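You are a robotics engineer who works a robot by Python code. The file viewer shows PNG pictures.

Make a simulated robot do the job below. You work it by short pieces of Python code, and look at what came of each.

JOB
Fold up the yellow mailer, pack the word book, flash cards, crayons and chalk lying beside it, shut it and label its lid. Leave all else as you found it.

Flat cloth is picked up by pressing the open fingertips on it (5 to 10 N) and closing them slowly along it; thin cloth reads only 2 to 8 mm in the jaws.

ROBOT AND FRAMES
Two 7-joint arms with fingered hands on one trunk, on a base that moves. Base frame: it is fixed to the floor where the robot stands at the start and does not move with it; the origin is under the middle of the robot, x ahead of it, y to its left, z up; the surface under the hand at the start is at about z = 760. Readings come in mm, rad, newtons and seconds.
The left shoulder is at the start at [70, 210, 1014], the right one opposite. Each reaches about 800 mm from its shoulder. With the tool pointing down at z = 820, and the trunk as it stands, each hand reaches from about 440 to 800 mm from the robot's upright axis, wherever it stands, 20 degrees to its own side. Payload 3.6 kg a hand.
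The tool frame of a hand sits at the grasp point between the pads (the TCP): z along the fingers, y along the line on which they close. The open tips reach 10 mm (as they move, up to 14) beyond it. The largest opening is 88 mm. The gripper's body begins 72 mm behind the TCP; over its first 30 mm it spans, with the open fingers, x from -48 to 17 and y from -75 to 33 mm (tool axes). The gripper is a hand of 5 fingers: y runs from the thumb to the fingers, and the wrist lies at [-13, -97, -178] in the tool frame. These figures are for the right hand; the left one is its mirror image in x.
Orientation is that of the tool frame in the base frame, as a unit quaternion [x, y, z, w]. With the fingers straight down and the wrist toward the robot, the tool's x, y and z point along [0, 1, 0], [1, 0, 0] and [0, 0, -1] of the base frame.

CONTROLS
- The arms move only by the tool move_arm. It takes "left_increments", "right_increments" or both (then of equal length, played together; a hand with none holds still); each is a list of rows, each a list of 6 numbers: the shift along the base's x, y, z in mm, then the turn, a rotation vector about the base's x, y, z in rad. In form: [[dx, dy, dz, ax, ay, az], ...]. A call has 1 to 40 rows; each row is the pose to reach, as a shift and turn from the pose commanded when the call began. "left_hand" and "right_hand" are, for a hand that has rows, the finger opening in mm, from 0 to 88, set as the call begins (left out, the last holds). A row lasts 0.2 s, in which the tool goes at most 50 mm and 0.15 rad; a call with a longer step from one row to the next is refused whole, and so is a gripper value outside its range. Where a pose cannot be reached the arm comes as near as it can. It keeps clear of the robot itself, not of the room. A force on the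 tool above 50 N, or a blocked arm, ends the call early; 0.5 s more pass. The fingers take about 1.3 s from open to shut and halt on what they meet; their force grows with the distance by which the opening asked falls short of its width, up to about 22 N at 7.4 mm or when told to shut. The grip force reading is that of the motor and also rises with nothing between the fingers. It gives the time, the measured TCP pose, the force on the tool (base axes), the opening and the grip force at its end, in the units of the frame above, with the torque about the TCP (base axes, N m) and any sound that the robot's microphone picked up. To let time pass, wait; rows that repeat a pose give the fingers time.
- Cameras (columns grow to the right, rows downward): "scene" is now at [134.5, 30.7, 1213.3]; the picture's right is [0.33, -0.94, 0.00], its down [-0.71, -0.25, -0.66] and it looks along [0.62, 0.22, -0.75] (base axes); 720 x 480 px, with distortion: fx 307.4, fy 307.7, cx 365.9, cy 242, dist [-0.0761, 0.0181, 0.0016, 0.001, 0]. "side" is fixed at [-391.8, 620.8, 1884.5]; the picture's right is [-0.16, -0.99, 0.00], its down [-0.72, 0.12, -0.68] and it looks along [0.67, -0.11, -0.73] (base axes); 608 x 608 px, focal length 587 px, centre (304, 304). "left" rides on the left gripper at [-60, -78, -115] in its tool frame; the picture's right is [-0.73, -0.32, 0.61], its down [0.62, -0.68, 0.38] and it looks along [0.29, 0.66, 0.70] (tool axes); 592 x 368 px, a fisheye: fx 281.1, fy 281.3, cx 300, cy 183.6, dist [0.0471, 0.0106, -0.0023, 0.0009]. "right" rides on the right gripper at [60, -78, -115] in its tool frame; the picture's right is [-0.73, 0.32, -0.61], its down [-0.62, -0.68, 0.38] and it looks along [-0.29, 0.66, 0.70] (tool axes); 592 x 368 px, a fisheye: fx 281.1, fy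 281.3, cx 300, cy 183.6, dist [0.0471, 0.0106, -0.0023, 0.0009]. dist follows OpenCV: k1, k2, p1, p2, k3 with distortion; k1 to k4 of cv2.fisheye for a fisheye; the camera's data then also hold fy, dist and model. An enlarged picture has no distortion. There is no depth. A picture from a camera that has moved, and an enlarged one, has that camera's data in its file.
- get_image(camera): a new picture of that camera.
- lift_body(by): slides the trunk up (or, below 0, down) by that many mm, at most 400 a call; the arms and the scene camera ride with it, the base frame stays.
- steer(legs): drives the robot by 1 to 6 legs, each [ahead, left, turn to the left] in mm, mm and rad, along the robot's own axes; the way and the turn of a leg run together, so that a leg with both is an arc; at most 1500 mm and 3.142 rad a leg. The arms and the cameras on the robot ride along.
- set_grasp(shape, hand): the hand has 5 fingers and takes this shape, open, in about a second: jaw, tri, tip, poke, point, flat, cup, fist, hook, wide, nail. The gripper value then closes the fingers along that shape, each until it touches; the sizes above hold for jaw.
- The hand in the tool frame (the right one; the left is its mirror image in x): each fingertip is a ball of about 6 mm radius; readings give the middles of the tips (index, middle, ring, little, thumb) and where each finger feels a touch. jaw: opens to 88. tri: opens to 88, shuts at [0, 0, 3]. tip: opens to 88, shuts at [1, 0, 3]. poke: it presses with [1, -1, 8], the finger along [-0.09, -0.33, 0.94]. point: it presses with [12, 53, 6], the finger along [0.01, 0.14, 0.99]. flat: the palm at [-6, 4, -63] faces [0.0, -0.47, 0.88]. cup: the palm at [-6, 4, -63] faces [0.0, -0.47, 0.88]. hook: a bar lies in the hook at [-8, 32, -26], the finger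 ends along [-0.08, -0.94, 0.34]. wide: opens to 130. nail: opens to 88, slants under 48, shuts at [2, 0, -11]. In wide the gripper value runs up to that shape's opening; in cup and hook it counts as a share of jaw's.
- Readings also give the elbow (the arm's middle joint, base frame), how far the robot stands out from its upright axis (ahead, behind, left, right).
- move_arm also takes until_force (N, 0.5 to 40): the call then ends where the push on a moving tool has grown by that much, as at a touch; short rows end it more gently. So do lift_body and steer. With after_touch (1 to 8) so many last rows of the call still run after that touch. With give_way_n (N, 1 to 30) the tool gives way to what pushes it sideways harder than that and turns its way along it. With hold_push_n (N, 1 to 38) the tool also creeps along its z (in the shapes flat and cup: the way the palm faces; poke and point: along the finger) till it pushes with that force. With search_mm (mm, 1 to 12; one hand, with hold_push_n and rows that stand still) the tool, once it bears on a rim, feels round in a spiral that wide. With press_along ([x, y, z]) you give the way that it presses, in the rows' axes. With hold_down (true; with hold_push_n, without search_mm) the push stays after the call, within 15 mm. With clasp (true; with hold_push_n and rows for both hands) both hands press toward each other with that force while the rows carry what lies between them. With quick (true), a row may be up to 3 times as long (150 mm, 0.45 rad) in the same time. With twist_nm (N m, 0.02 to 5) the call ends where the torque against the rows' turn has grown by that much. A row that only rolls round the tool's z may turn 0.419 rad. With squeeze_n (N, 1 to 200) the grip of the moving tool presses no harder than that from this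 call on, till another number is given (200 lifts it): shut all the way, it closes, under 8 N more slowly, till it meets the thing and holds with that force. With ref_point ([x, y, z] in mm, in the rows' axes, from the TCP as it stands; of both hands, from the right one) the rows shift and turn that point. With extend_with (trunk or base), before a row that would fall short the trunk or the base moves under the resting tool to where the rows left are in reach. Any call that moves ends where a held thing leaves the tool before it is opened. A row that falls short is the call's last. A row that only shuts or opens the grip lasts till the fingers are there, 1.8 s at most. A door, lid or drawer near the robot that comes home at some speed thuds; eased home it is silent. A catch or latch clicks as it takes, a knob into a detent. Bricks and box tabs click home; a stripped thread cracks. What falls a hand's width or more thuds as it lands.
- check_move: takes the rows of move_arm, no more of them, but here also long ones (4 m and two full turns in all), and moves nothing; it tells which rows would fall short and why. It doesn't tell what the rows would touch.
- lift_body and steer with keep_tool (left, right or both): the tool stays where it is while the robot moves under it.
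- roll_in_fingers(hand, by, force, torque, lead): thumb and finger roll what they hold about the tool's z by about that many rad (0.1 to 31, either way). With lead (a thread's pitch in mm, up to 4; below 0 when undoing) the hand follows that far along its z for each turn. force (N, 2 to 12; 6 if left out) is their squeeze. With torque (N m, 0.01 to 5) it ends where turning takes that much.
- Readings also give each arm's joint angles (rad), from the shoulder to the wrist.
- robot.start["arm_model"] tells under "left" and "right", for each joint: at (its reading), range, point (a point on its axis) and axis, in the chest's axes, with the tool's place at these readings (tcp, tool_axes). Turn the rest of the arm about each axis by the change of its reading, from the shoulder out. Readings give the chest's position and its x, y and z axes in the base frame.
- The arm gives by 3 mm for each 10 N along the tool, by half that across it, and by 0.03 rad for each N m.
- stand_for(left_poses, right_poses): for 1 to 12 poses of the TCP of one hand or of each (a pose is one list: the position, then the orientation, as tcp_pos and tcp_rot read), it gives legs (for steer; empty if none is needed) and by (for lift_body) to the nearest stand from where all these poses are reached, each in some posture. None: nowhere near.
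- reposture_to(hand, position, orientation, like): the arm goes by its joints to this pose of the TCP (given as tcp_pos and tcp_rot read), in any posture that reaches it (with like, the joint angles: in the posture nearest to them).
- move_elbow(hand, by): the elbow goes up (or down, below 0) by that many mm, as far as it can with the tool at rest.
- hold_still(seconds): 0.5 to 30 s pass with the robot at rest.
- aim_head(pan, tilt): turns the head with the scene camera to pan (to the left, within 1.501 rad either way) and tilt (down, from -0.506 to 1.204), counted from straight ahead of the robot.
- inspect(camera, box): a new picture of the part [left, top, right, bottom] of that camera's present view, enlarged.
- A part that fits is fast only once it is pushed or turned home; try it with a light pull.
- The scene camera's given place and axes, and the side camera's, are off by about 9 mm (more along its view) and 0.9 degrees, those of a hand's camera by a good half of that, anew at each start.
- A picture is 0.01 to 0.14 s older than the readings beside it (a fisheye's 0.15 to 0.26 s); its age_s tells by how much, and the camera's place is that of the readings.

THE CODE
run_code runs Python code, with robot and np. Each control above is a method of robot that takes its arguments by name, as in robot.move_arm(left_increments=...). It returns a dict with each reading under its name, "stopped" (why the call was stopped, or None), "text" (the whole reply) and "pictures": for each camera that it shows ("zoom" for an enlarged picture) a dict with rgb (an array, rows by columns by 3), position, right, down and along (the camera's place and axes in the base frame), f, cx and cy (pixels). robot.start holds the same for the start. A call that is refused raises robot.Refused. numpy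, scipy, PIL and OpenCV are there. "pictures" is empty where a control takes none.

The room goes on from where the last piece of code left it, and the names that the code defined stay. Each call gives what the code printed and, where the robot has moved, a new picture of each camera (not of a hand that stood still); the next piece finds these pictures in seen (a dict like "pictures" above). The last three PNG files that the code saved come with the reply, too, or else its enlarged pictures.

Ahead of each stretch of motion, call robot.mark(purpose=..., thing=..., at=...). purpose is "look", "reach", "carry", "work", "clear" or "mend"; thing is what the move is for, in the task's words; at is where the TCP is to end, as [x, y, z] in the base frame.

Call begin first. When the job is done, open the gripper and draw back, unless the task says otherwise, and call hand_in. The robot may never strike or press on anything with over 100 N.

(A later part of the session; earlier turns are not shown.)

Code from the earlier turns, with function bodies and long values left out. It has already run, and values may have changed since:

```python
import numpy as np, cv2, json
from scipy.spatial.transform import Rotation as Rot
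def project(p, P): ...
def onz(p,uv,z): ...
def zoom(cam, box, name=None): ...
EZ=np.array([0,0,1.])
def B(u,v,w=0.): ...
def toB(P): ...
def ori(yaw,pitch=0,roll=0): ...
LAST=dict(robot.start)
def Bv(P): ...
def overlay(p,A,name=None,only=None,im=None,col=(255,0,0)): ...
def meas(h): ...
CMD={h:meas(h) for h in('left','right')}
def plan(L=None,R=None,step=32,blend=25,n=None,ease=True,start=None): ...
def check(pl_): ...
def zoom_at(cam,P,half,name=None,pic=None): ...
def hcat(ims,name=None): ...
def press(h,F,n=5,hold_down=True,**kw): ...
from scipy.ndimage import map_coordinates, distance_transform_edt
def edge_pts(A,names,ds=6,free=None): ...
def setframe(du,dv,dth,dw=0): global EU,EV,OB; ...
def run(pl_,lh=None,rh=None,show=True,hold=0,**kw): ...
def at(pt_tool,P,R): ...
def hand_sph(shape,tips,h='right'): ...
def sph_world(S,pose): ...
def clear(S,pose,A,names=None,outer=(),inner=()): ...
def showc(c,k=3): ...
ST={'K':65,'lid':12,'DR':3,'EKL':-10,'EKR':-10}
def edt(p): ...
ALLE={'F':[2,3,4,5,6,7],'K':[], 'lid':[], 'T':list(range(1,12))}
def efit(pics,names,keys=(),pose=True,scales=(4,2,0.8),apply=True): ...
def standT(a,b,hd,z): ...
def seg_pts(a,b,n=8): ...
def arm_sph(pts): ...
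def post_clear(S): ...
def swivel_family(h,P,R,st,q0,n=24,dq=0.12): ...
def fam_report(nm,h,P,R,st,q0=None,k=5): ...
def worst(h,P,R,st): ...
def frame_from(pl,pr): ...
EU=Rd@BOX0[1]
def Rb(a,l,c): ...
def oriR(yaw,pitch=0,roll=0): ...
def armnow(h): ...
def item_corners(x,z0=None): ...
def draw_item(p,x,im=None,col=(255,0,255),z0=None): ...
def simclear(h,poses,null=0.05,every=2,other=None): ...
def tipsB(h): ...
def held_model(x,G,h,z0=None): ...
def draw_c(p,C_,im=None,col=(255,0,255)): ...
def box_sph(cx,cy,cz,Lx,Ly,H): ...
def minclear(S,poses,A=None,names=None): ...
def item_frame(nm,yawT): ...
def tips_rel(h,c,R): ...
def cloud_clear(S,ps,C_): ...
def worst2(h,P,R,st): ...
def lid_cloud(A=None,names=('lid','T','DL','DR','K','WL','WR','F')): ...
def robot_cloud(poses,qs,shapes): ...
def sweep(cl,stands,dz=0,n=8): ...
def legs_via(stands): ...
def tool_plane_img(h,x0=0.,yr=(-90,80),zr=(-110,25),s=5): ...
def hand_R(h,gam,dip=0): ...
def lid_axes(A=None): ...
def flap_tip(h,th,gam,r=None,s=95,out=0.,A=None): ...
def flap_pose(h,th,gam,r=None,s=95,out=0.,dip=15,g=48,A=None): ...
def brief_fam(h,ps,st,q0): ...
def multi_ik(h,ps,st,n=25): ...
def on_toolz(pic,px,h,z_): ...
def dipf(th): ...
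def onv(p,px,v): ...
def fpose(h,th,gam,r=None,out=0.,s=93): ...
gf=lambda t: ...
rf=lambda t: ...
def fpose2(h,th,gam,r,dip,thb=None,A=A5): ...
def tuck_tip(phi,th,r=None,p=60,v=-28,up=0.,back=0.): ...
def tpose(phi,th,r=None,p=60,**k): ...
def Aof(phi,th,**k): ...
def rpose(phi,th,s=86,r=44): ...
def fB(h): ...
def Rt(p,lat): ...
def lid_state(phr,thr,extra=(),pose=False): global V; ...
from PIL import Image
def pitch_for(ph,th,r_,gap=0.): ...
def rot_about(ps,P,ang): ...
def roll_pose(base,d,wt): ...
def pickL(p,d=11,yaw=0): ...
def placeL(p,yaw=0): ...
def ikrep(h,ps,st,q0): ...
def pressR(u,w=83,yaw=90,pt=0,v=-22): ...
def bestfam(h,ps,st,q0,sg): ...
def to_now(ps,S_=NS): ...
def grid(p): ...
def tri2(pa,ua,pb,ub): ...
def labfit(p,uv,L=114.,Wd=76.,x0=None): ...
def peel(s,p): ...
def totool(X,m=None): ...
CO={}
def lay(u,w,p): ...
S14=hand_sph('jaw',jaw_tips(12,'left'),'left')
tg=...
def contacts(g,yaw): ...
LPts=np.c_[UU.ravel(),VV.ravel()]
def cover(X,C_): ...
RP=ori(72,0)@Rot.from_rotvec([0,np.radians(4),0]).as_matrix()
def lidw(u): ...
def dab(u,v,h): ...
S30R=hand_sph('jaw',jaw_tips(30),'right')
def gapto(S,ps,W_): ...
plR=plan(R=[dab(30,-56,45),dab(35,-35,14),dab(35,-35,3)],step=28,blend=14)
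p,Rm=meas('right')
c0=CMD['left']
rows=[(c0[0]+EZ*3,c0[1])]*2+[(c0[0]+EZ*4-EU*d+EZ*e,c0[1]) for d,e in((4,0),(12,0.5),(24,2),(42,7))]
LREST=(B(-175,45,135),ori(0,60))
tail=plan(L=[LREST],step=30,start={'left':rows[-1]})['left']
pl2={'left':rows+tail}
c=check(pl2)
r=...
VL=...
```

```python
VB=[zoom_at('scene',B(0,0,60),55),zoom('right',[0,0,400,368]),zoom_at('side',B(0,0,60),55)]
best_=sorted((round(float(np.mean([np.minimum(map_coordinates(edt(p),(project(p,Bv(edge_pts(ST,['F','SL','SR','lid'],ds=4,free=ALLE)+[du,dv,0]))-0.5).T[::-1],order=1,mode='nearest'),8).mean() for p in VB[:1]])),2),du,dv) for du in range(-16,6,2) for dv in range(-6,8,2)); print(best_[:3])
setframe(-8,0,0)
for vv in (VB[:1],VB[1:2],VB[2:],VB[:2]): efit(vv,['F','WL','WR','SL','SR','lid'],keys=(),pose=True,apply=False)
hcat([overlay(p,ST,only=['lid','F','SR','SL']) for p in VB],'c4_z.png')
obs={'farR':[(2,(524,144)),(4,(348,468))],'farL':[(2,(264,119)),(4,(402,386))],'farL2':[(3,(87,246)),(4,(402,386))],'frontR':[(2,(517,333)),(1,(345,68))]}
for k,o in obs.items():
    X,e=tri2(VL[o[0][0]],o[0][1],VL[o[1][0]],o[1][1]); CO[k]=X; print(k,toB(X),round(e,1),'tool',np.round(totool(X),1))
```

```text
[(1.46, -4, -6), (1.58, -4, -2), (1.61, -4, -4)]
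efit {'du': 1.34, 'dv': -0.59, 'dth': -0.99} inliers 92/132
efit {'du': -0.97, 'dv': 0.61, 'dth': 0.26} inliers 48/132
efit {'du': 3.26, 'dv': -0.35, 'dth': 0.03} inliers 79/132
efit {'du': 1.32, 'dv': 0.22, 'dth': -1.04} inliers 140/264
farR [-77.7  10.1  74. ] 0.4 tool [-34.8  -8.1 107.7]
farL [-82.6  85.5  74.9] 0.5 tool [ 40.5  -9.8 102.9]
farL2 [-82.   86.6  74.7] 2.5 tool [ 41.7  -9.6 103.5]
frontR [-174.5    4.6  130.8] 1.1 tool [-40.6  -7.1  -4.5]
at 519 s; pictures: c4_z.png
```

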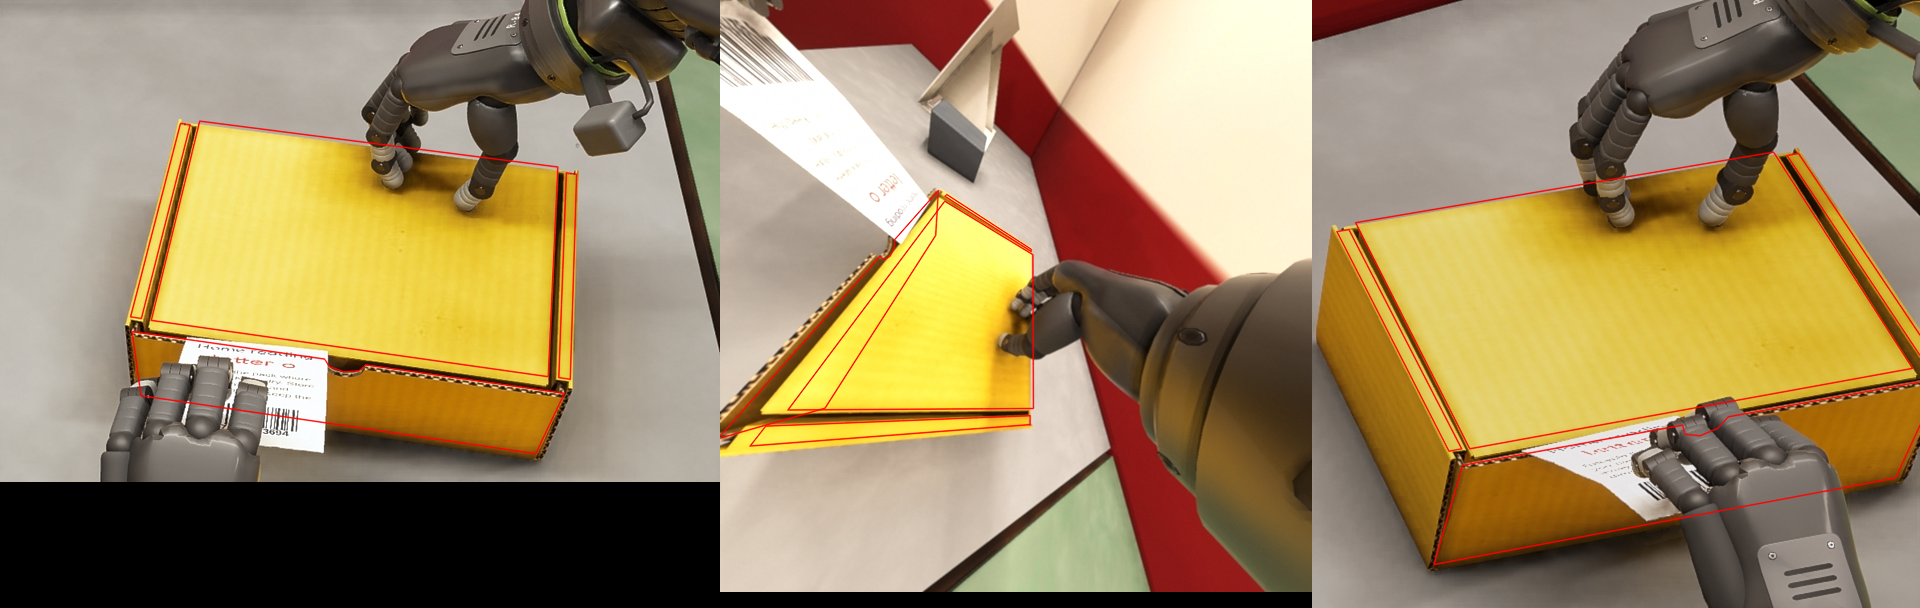

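```python
CMD['right']=meas('right'); cR=CMD['right']; c0=CMD['left']
RW=(B(25,-125,150),RP)
L1=(c0[0]+EZ*38+EU*3,c0[1])
pl2=plan(L=[L1],R=[(cR[0]+EZ*25,cR[1]),RW],n=7,blend=15)
c=check(pl2)
if 'every row' in c['text']:
    robot.mark(purpose='mend',thing='label',at=[float(x) for x in L1[0]])
    r=run(pl2,hold=1)
    VL=[zoom_at('scene',B(-40,10,85),60),zoom('right',[0,0,330,330]),zoom('left',[250,190,430,368]),zoom_at('side',B(-40,10,85),60)]
    hcat([VL[0]['rgb'],VL[1]['rgb']],'c4_A.png'); hcat([VL[2]['rgb'],VL[3]['rgb']],'c4_A2.png')
```

```text
check: every row is in reach
left fingertips at the last pose, as now bent (base frame): [[467.0, 107.0, 943.0], [465.0, 122.0, 943.0], [462.0, 135.0, 945.0], [453.0, 146.0, 952.0], [453.0, 110.0, 921.0]]
right fingertips at the last pose, as now bent (base frame): [[661.0, -20.0, 904.0], [675.0, -24.0, 903.0], [689.0, -26.0, 905.0], [702.0, -28.0, 914.0], [656.0, -63.0, 905.0]]
t=521.9 stop=None
 left B[-164.8   43.6  172. ] F[-0.4  0.9  0.1] gap 12.6 gf 0.0 q[0.35, 0.45, -1.32, 1.96, -1.24, -1.17, 1.59]
 right B[  24.9 -126.4  146. ] F[-0.2  0.7  0.1] gap 31.1 gf 0.0 q[1.52, 0.64, -2.02, 1.03, -0.68, 0.8, 2.03]
 {'left_touch': [None, None, None, None, [0.8, -7.6, 1.2]]}
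   left off target [-0.8 -1.4 -1. ] rot 0.003
   right off target [-0.1 -1.4 -4. ] rot 0.007
at 522 s; pictures: scene, right, left, side, c4_A.png, c4_A2.png
```

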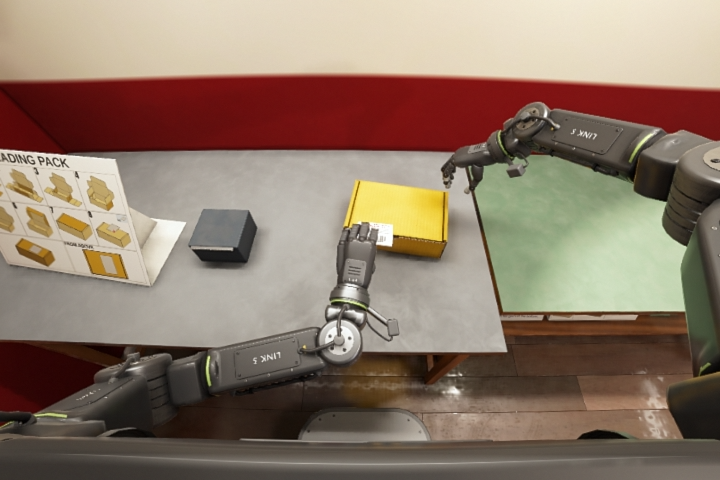

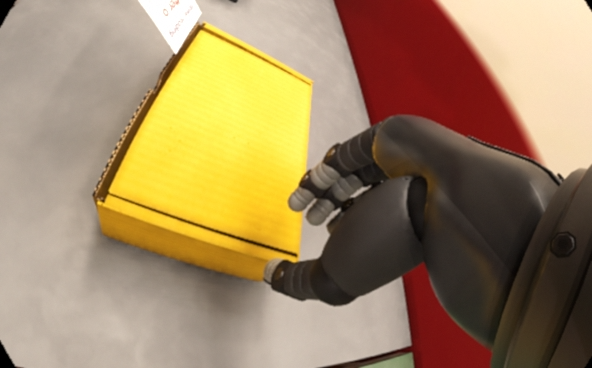

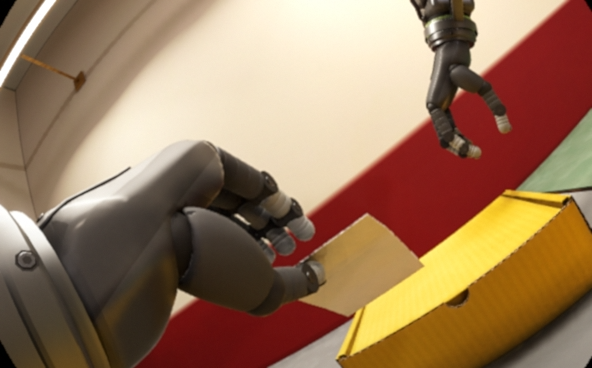

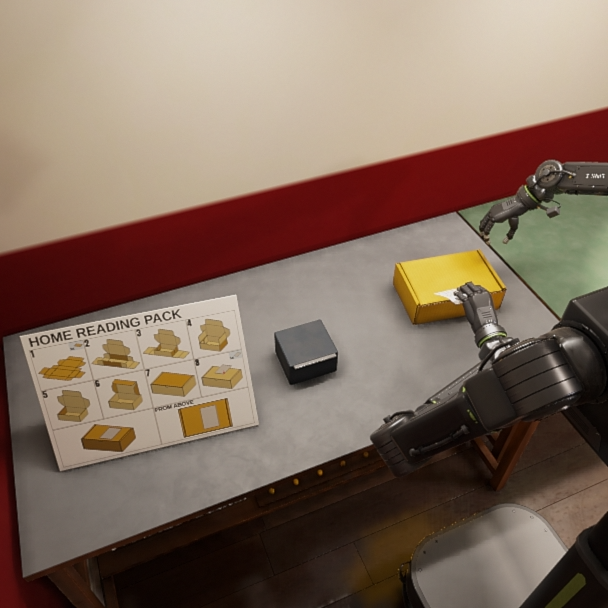

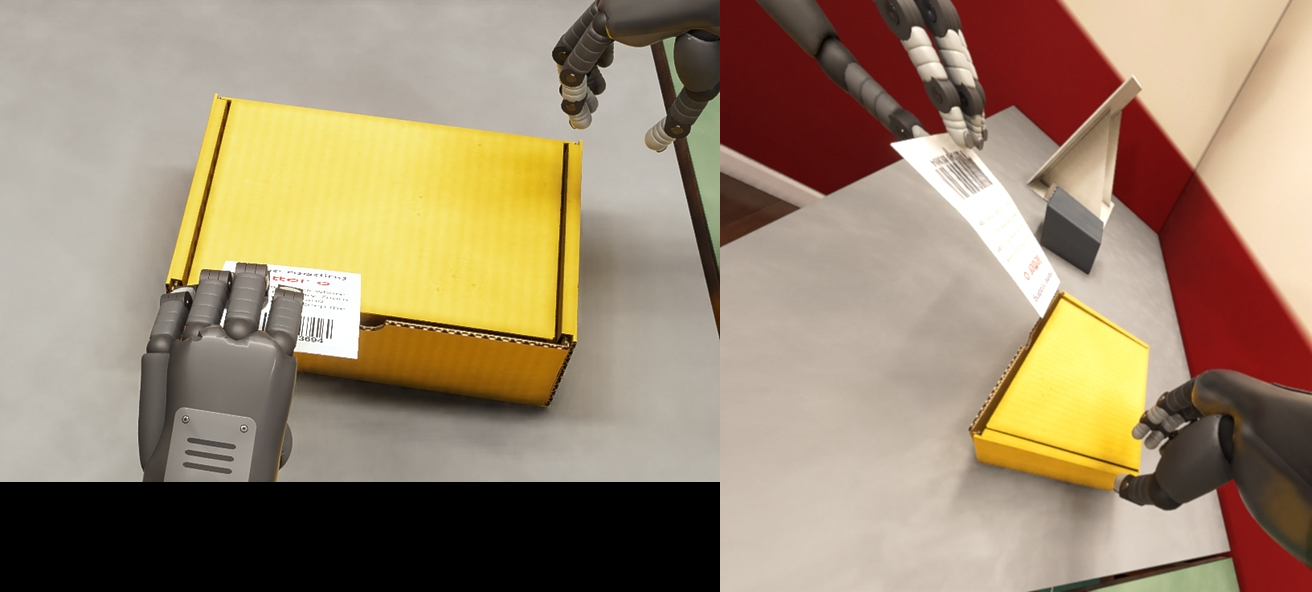

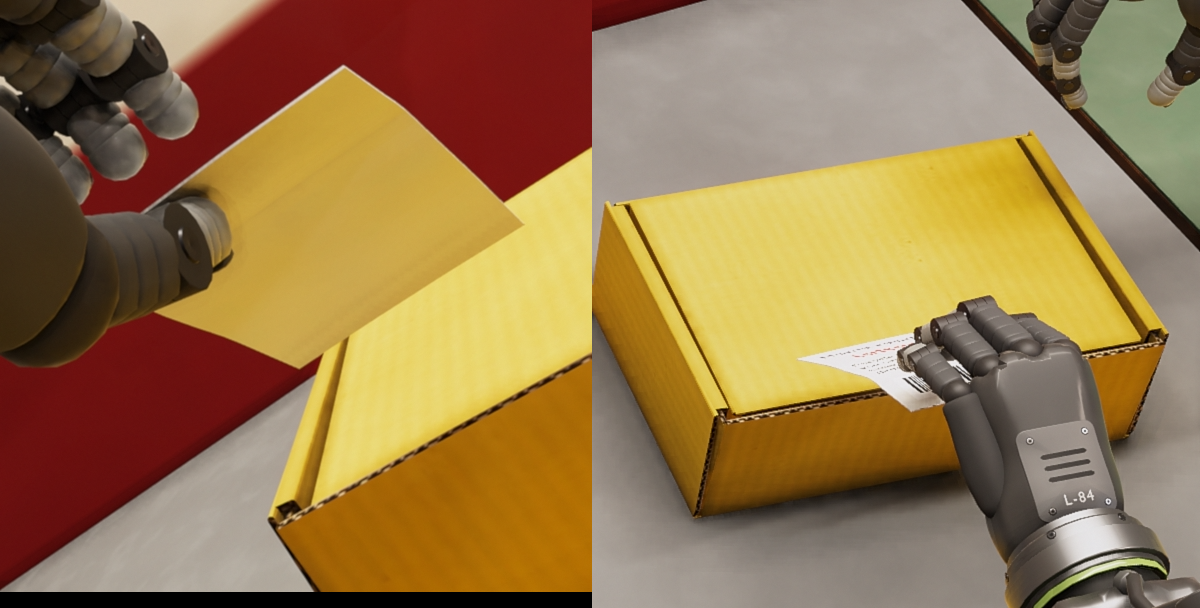

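```python
VB=[VL[0],zoom('right',[70,0,350,290]),VL[3]]
ST.update(K=90,lid=91,F=85)
for vv in (VB[:1],VB[1:2],VB[2:],VB[:2]): efit(vv,['F','WL','WR','SL','SR','lid'],keys=(),pose=True,apply=False)
obs={'farR':[(1,(322,318)),(2,(524,224))],'farR_s':[(0,(361,273)),(1,(322,318))],'farL':[(0,(225,261)),(2,(301,368))],'farL2':[(3,(206,358)),(2,(301,368))],'frontR':[(1,(171,144)),(2,(344,65))],'frontR_s':[(0,(358,359)),(2,(344,65))],'kinkR':[(1,(213,187)),(2,(403,106))]}
for k,o in obs.items():
    X,e=tri2(VL[o[0][0]],o[0][1],VL[o[1][0]],o[1][1]); CO[k]=X; print(k,toB(X),round(e,1),'tool',np.round(totool(X),1))
hcat([overlay(p,ST,only=['lid','F','SR','SL']) for p in VB],'c4_B.png')
```

```text
efit {'du': 5.55, 'dv': -2.89, 'dth': -2.3} inliers 60/132
efit {'du': -6.13, 'dv': 1.51, 'dth': -0.16} inliers 85/132
efit {'du': -0.43, 'dv': 0.11, 'dth': -0.6} inliers 66/132
efit {'du': -1.2, 'dv': -1.6, 'dth': -2.63} inliers 120/264
farR [-79.4   8.  106.2] 2.8 tool [-35.5 -14.2 106.9]
farR_s [-78.3   6.6 107. ] 3.1 tool [-36.8 -13.  107.5]
farL [-81.7  84.3 106.8] 1.0 tool [ 40.9 -14.7 104.5]
farL2 [-81.6  84.  107.5] 2.3 tool [ 40.6 -14.  104.2]
frontR [-173.2    3.4  167.6] 2.7 tool [-40.2  -8.1  -5. ]
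frontR_s [-173.3    3.   169. ] 1.8 tool [-40.6  -7.   -5.8]
kinkR [-156.1    3.5  157.4] 2.0 tool [-40.   -8.3  14.9]
at 522 s; pictures: c4_B.png
```

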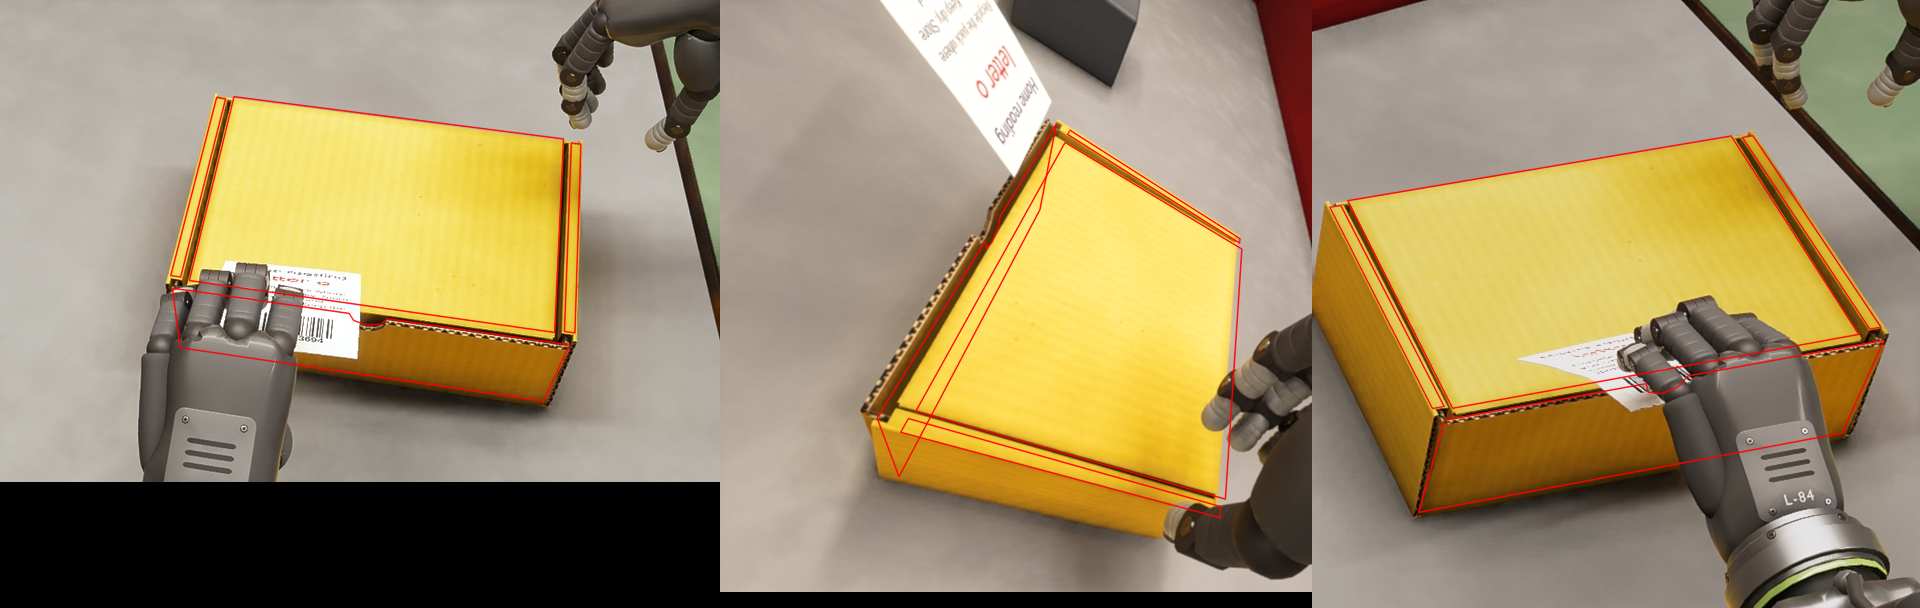

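```python
VB=[zoom_at('scene',B(0,0,70),45),zoom('right',[80,10,330,270]),zoom_at('side',B(0,0,70),48)]
for i,p in enumerate(VB): Image.fromarray(p['rgb']).save('c4_C%d.png'%i)
```

```text
at 522 s; pictures: c4_C0.png, c4_C1.png, c4_C2.png
```

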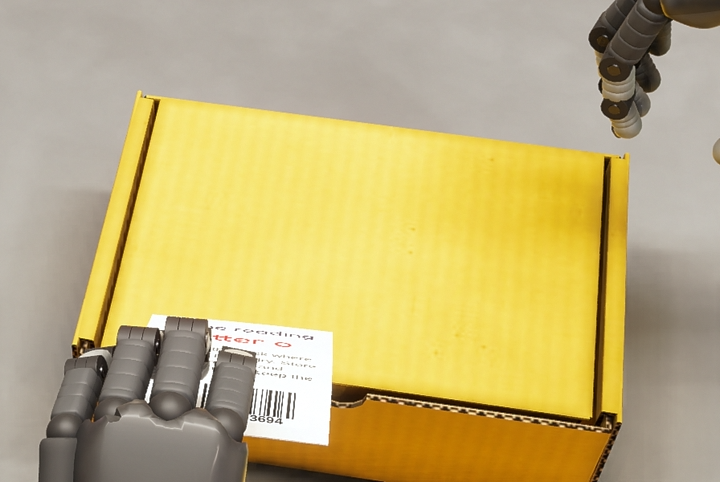

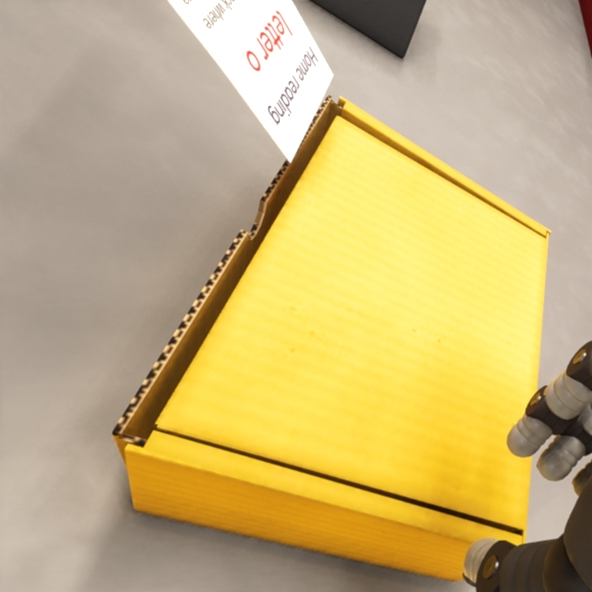

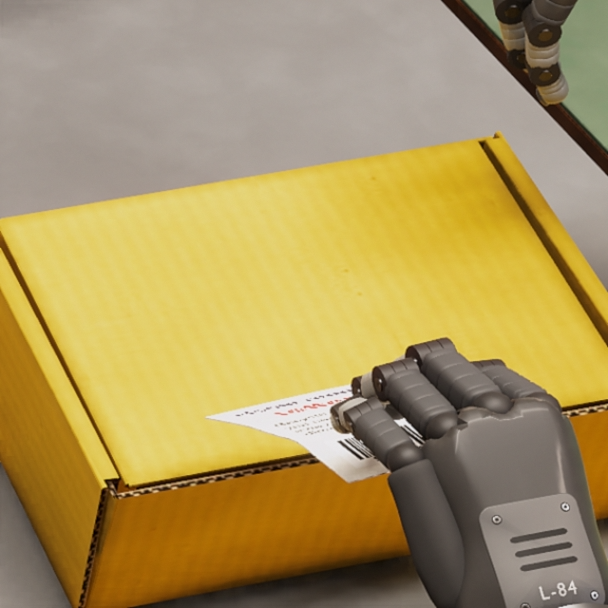

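```python
cs={'BL':{0:(159,98),1:(547,238)},'BR':{0:(604,155),1:(524,529),2:(478,140)},'FR':{0:(591,418),1:(155,425)},'FL':{1:(338,116),2:(128,487)}}
for k,o in cs.items():
    w=75.85 if k[0]=='B' else 73.3
    print(k,[(i,toB(onz(VB[i],np.array([uv],float),B(0,0,w)[2])[0]).tolist()) for i,uv in o.items()])
    ii=list(o); X,e=tri2(VB[ii[0]],o[ii[0]],VB[ii[1]],o[ii[1]]); print('   tri',toB(X),round(e,1))
```

```text
BL [(0, [71.95594765379575, 108.73904271915528, 75.85000000000002]), (1, [68.521690278795, 107.85994045325833, 75.85000000000002])]
   tri [ 69.5 108.2  76.6] 2.5
BR [(0, [72.05992677846668, -107.16044238074916, 75.85000000000002]), (1, [68.63092116841997, -106.77611233815718, 75.85000000000002]), (2, [72.78748260928757, -107.18956565557485, 75.85000000000014])]
   tri [  68.3 -107.    78.2] 2.2
FR [(0, [-78.64962699227493, -106.79173118530235, 73.29999999999995]), (1, [-79.29342845595949, -107.6083510632019, 73.29999999999995])]
   tri [ -79.  -107.2   73.3] 1.0
FL [(1, [-79.19284757987445, 103.50085639335603, 73.29999999999995]), (2, [-79.36788163552521, 109.3004487210781, 73.29999999999995])]
   tri [-78.8 108.1  71.1] 2.2
at 522 s; pictures: none, as the robot has not moved
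```

```python
setframe(-6.5,0.3,0); ST.update(K=90,lid=91,F=85)
TGT=Bv(np.array([[58,16,75.8],[58,-60,75.8],[-55,-60,74],[-55,16,74]]))
CMD['left']=meas('left')
RY=Rot.from_rotvec([0,np.radians(-2.2),0]).as_matrix(); TC=np.array([-1.6,-7.7,1.3])   # label centre line at the thumb contact
def lay2(u,w,p,v=-22): return at(TC,B(u,v,w),ori(0,p)@RY)
FE2=np.array([2.5,-14.2,105.7])
WP=[lay2(-60,168,60,-8),lay2(-27.5,150,59),lay2(-26.8,137,58),lay2(-33,125,58),lay2(-38.5,111,56),lay2(-41.5,98,51),lay2(-42.2,89.5,46)]
print([np.round(toB(ps[0]+ps[1]@FE2),1).tolist() for ps in WP])
pa=plan(L=WP[:2],step=26,blend=25,ease=False)['left']; pb=plan(L=WP[2:],step=9,blend=3,start={'left':pa[-1]})['left']
pl2={'left':pa+pb}; print(len(pa),len(pb),[np.round(toB(ps[0]+ps[1]@FE2)).tolist() for ps in pa])
S13=hand_sph('jaw',LAST['left_fingertips'],'left'); print(showc(clear(S13,WP[-1],ST,['lid','F','SL','SR'])))
c=check(pl2)
if 'every row' in c['text']:
    robot.mark(purpose='mend',thing='label',at=[float(x) for x in WP[-1][0]])
    r=run(pl2,hold=1)
    VL=[zoom_at('scene',B(0,-10,85),45),zoom('right',[100,20,330,250]),zoom('left',[250,150,468,368]),zoom_at('side',B(0,-10,85),48)]
    hcat([tg(VL[0]),tg(VL[1])],'c4_D.png'); hcat([tg(VL[2]),tg(VL[3])],'c4_D2.png'); print(toB(tipsB('left')))
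```

```text
[[27.2, -7.9, 110.1], [58.7, -21.9, 90.6], [58.4, -21.9, 76.1], [52.2, -21.9, 64.1], [44.5, -21.9, 47.2], [35.6, -21.9, 27.2], [28.4, -21.9, 12.2]]
6 13 [[-51.0, 34.0, 108.0], [-28.0, 21.0, 108.0], [-5.0, 9.0, 109.0], [17.0, -2.0, 109.0], [39.0, -13.0, 102.0], [59.0, -22.0, 91.0]]
lid-thumb0 5 @(272,-21); F-thumb3 17 @(-152,-20); SR-thumb0 84 @(-44,-200)
check: every row is in reach
left fingertips at the last pose, as now bent (base frame): [[594.0, 54.0, 865.0], [593.0, 69.0, 865.0], [590.0, 82.0, 866.0], [584.0, 94.0, 875.0], [576.0, 57.0, 847.0]]
t=526.1 stop=None
 left B[-38.1 -19.4  96. ] F[-0.1 -0.3 -0.7] gap 12.4 gf 0.1 q[0.54, 0.1, -1.24, 1.36, -0.96, -0.92, 1.63]
 right B[  31.6 -127.   145.8] F[-0.3 -0.5 -0.4] gap 31.1 gf 0.0 q[1.53, 0.64, -2.02, 1.04, -0.68, 0.8, 2.04]
 {'left_touch': [None, None, None, None, [0.5, -7.8, 0.6]]}
   left off target [-0.4  0.9  0.1] rot 0.007
[[-27.6 -24.5 102. ]
 [-27.2  -9.7 102.5]
 [-29.7   3.8 104.2]
 [-34.3  15.6 112.3]
 [-45.4 -18.8  84.7]]
at 526 s; pictures: scene, left, side, c4_D.png, c4_D2.png
```

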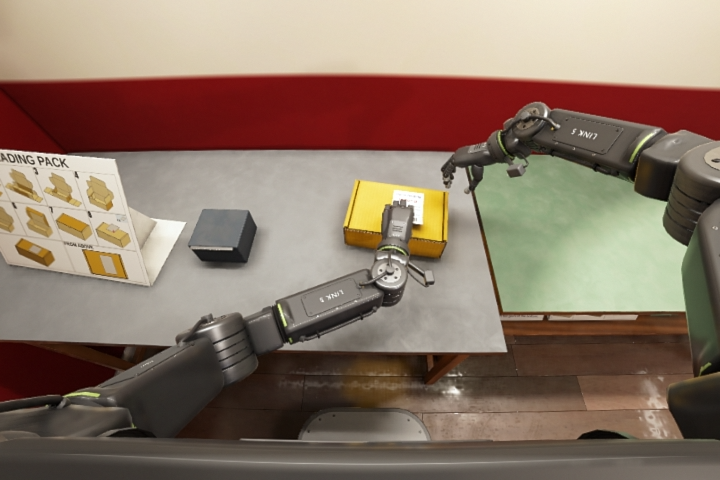

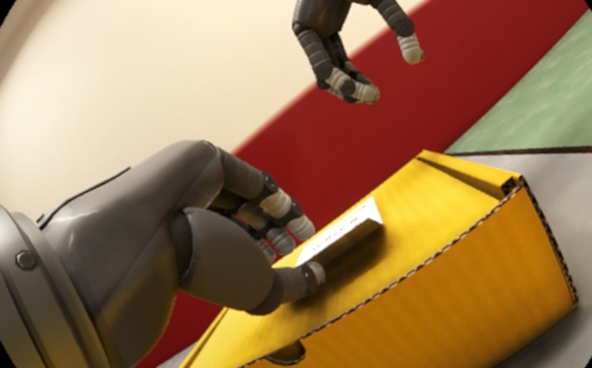

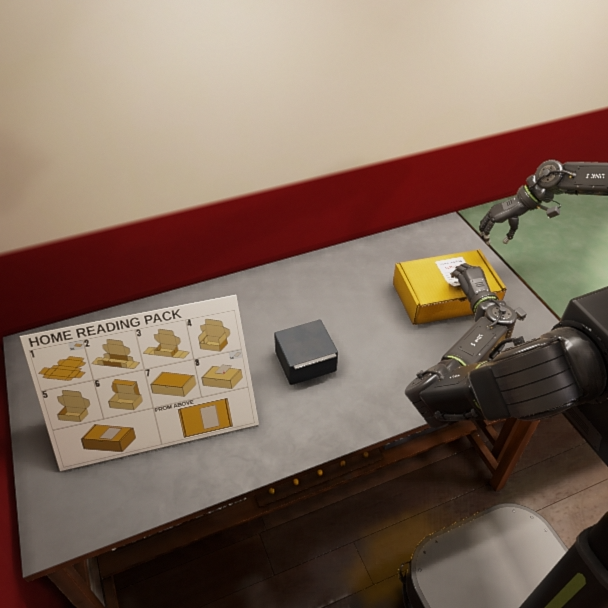

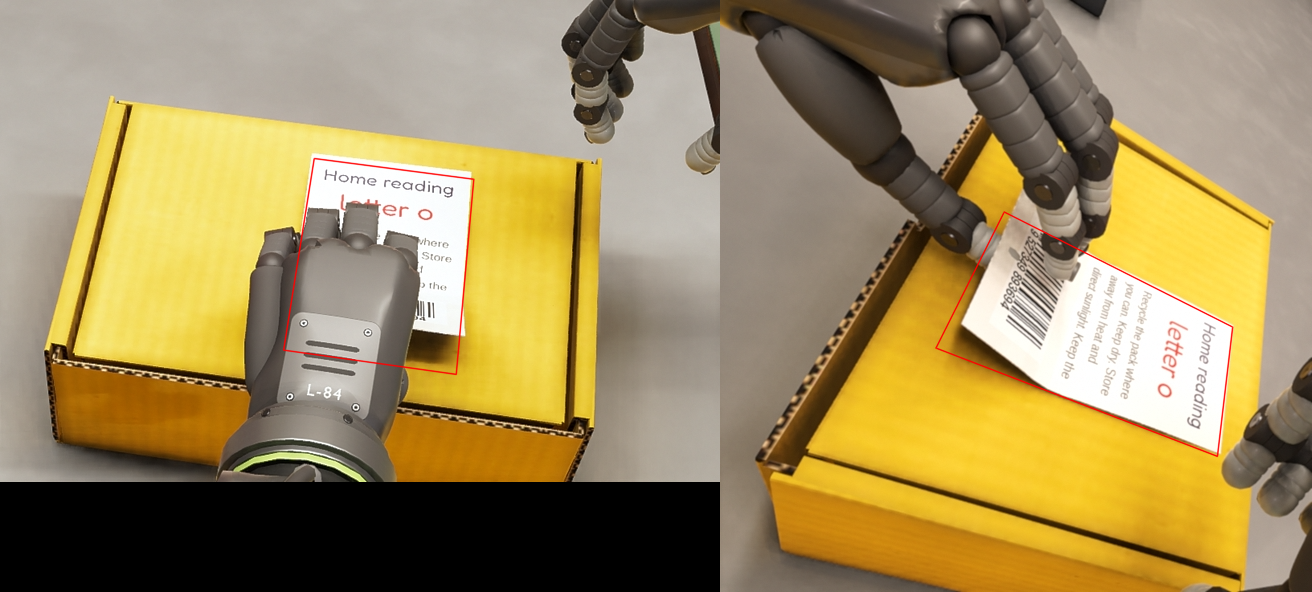

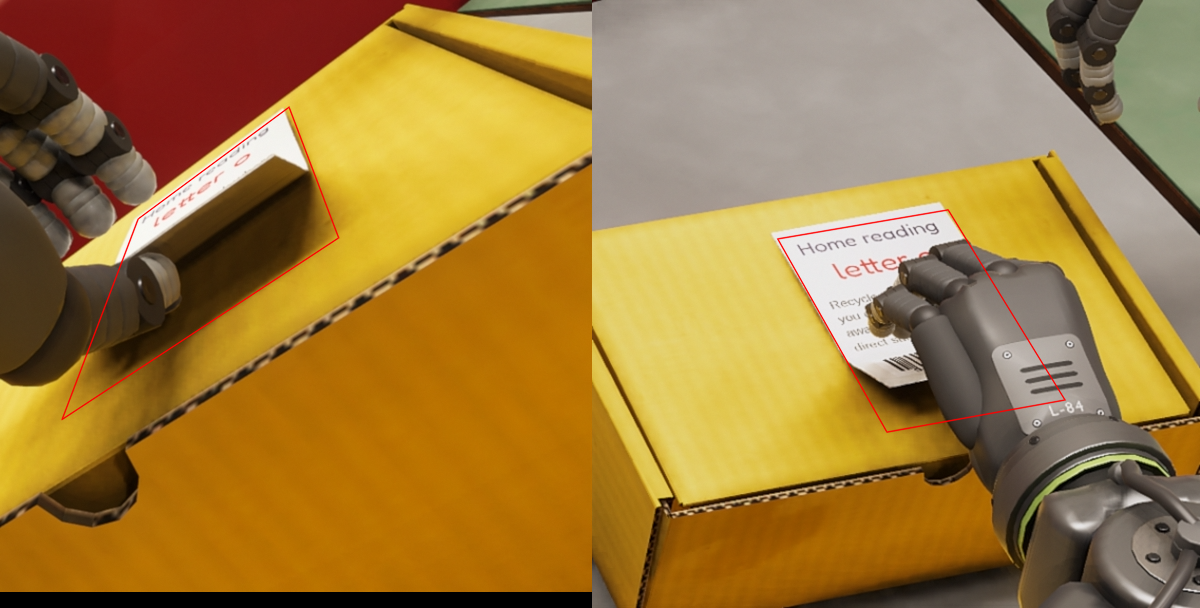

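```python
VL=[zoom('right',[175,80,255,160]),zoom('left',[290,190,400,300]),zoom_at('side',B(-30,0,85),25),zoom_at('scene',B(-30,-50,85),25)]
hcat([VL[0]['rgb'],VL[1]['rgb']],'c4_E.png'); hcat([VL[2]['rgb'],VL[3]['rgb']],'c4_E2.png')
```

```text
at 526 s; pictures: c4_E.png, c4_E2.png
```

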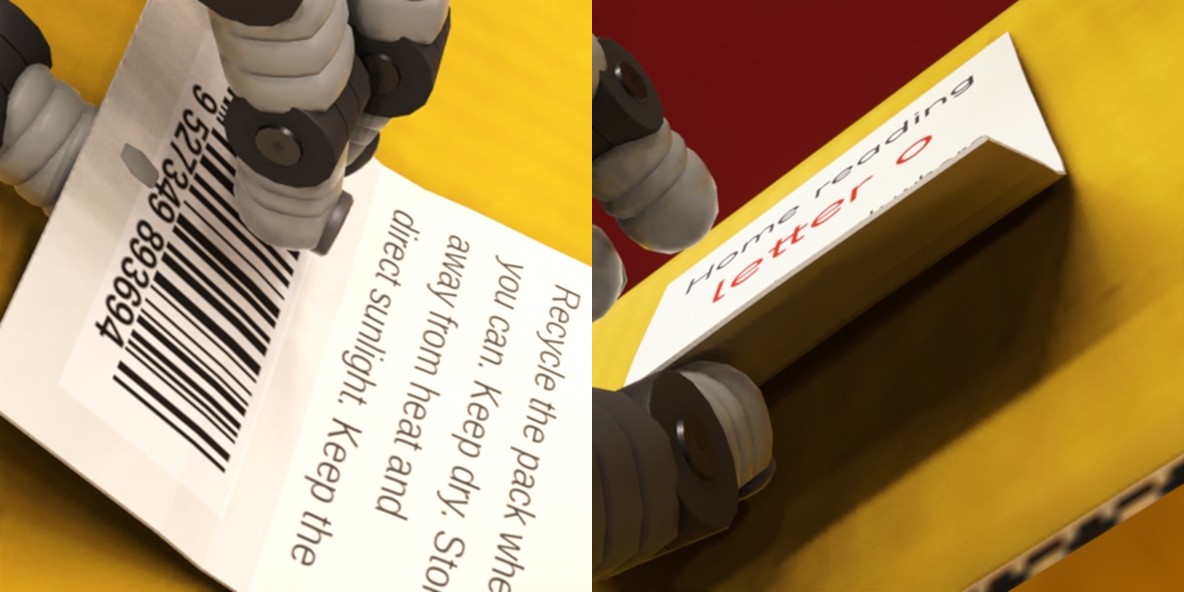

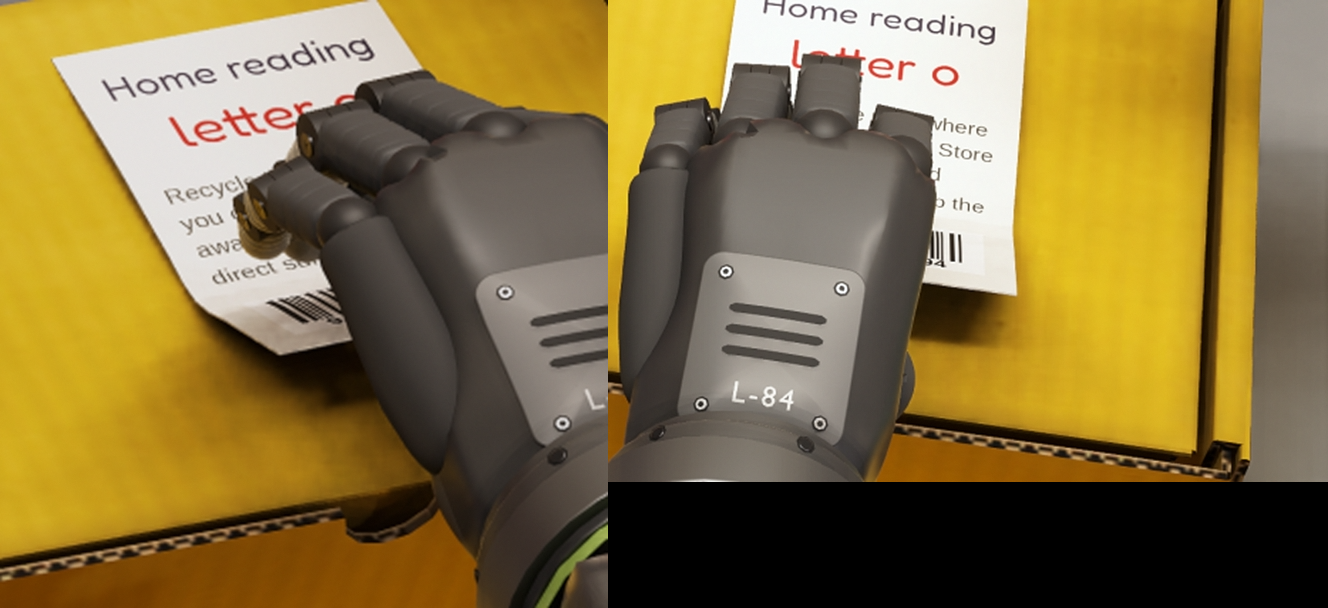

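```python
RP=ori(72,0)@Rot.from_rotvec([0,np.radians(4.5),0]).as_matrix()
D1=[(26,-64),(35,-36),(38,-10),(14,-10),(10,-35),(-4,-36),(-2,-12)]
C_=contacts(30,72); P_=(np.array(D1)[:,None]+C_[None]).reshape(-1,2); m_=LPts[:,0]>-14
d=np.linalg.norm(LPts[m_][:,None]-P_[None],axis=2).min(1); print('gap max %.1f mean %.1f'%(d.max(),d.mean()))
WLs=np.c_[sph_world(S13,meas('left'))[:,:3],S13[:,3]]
print([round(gapto(S30R,dab(*p,0),WLs)) for p in D1])
def dab_rows(ps,h=-5.5,up=9,nh=2,first=True):
    out=[]
    for i,p in enumerate(ps):
        if i: out+=[dab(*ps[i-1],up),dab(*p,up)]
        out+=[dab(*p,h)]*nh
    return out
CMD['right']=(meas('right')[0],CMD['right'][1])
pa=plan(R=[dab(26,-75,30),dab(*D1[0],9)],step=28,blend=12)['right']
plR={'right':pa+dab_rows(D1,nh=3)}; print(len(plR['right'])); c=check(plR)
```

```text
gap max 14.9 mean 6.8
[48, 53, 46, 23, 29, 16, 9]
37
check: every row is in reach
right fingertips at the last pose, as now bent (base frame): [[618.0, 91.0, 837.0], [632.0, 88.0, 836.0], [646.0, 86.0, 837.0], [659.0, 84.0, 846.0], [613.0, 48.0, 837.0]]
at 526 s; pictures: scene, side
```

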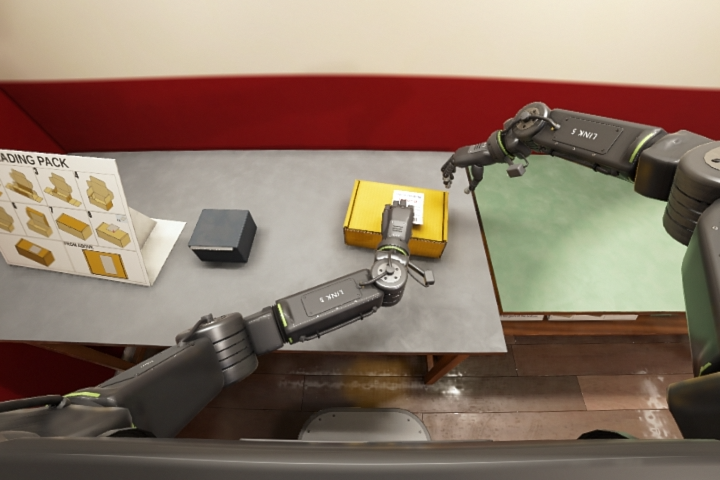

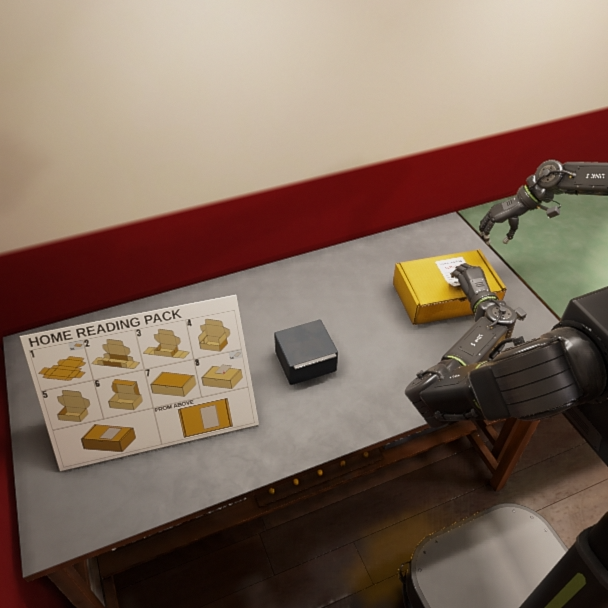

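```python
plR={'right':pa+[dab(*D1[0],1),dab(*D1[0],-5),dab(*D1[0],-5)]}
robot.mark(purpose='work',thing='label',at=[float(x) for x in dab(*D1[0],0)[0]])
r=run(plR)
p,Rm=meas('right'); print(toB(tipsB('right')),LAST['right_fingertips'],[None if t is None else np.round(toB(p+Rm@np.array(t)),1).tolist() for t in r.get('right_touch',[])],r.get('heard'))
```

```text
t=528.1 stop=None
 left B[-38.1 -18.8  95.4] F[ 1.7  0.5 -2.1] gap 14.9 gf 0.2 q[0.54, 0.1, -1.24, 1.35, -0.96, -0.92, 1.63]
 right B[ 27.9 -61.5  84.4] F[-1.9  1.9 14.3] gap 31.6 gf 0.1 q[1.37, 0.45, -1.98, 0.87, -0.66, 0.72, 2.01]
 {'left_touch': [None, None, None, None, [-0.3, -7.2, 0.4]], 'right_touch': [[0.8, 21.7, 8.8], [-12.6, 17.5, 8.0], [-26.7, 20.8, 6.6], None, None]}
   right off target [1.9 2.5 5.4] rot 0.008
[[ 29.7 -40.9  82.3]
 [ 42.2 -45.3  81.9]
 [ 55.8 -48.1  82.7]
 [ 69.1 -49.4  91.7]
 [ 21.1 -82.8  82.1]] [[4.4, 20.1, 2.5], [-8.9, 19.7, 1.9], [-22.6, 21.2, 0.1], [-34.9, 24.0, -9.9], [-0.1, -22.4, 2.2]] [[33.1, -40.3, 75.8], [44.6, -48.4, 75.5], [59.1, -49.5, 75.9], None, None] None
at 528 s; pictures: scene, right, side
```

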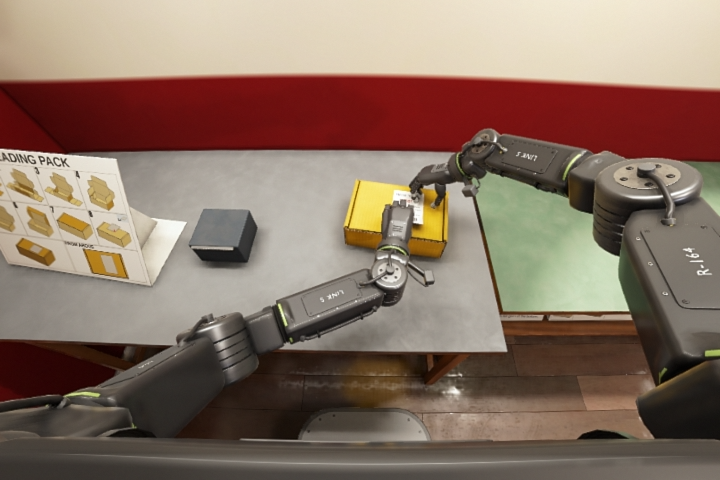

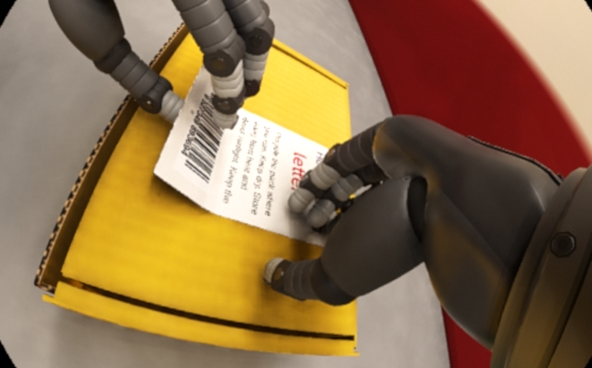

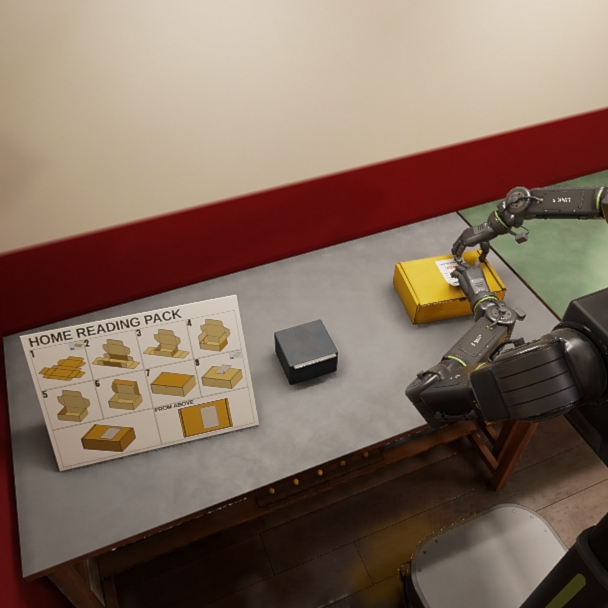

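```python
D1=[(26,-64),(33,-38),(36,-12),(13,-12),(9,-37),(-5,-38),(-2,-16)]
rows=dab_rows(D1,h=-6,nh=3)[3:]
robot.mark(purpose='work',thing='label',at=[float(x) for x in dab(*D1[-1],0)[0]])
r=run({'right':rows})
p,Rm=meas('right'); print(toB(tipsB('right')),LAST['right_fingertips'],[None if t is None else np.round(toB(p+Rm@np.array(t)),1).tolist() for t in r.get('right_touch',[])],r.get('heard'))
print(toB(tipsB('left')),fB('left'))
VL=[zoom_at('scene',B(0,-10,85),45),zoom('right',[120,90,400,368]),zoom('left',[250,150,468,368]),zoom_at('side',B(0,-10,85),48)]
hcat([tg(VL[0]),tg(VL[1])],'c4_F.png'); hcat([tg(VL[2]),tg(VL[3])],'c4_F2.png')
```

```text
t=534.7 stop=None
 left B[-40.4 -18.4  95. ] F[0.1 1.  0.2] gap 12.2 gf 0.0 q[0.54, 0.1, -1.24, 1.35, -0.96, -0.92, 1.63]
 right B[ -0.7 -12.8  83.1] F[-0.8 -1.5 19.6] gap 30.6 gf 0.0 q[1.42, 0.41, -2.06, 1.03, -0.72, 0.57, 2.19]
 {'left_mean force': [0.09, -0.14, -0.07], 'right_mean force': [0.57, 0.41, 16.77], 'right_touch': [None, [-11.9, 17.3, 8.1], [-26.3, 19.9, 6.9], None, [-5.5, -23.8, 9.5]]}
   right off target [1.3 3.2 5.6] rot 0.006
[[  0.4   8.8  80.3]
 [ 13.3   2.1  81. ]
 [ 27.2   0.5  81.3]
 [ 40.4  -0.8  90.4]
 [ -7.3 -34.2  80.2]] [[5.3, 20.9, 3.2], [-8.9, 18.5, 1.5], [-22.6, 21.2, 0.1], [-34.9, 24.0, -9.9], [-0.5, -22.4, 2.8]] [None, [15.3, 0.2, 74.1], [29.8, -1.7, 74.3], None, [-3.4, -36.9, 73.2]] None
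[[-30.  -23.4 101. ]
 [-29.6  -8.7 101.6]
 [-32.1   4.8 103.2]
 [-36.7  16.7 111.2]
 [-47.1 -19.1  83.4]] [ 0.1 -0.1 -0.1]
at 535 s; pictures: scene, right, side, c4_F.png, c4_F2.png
```

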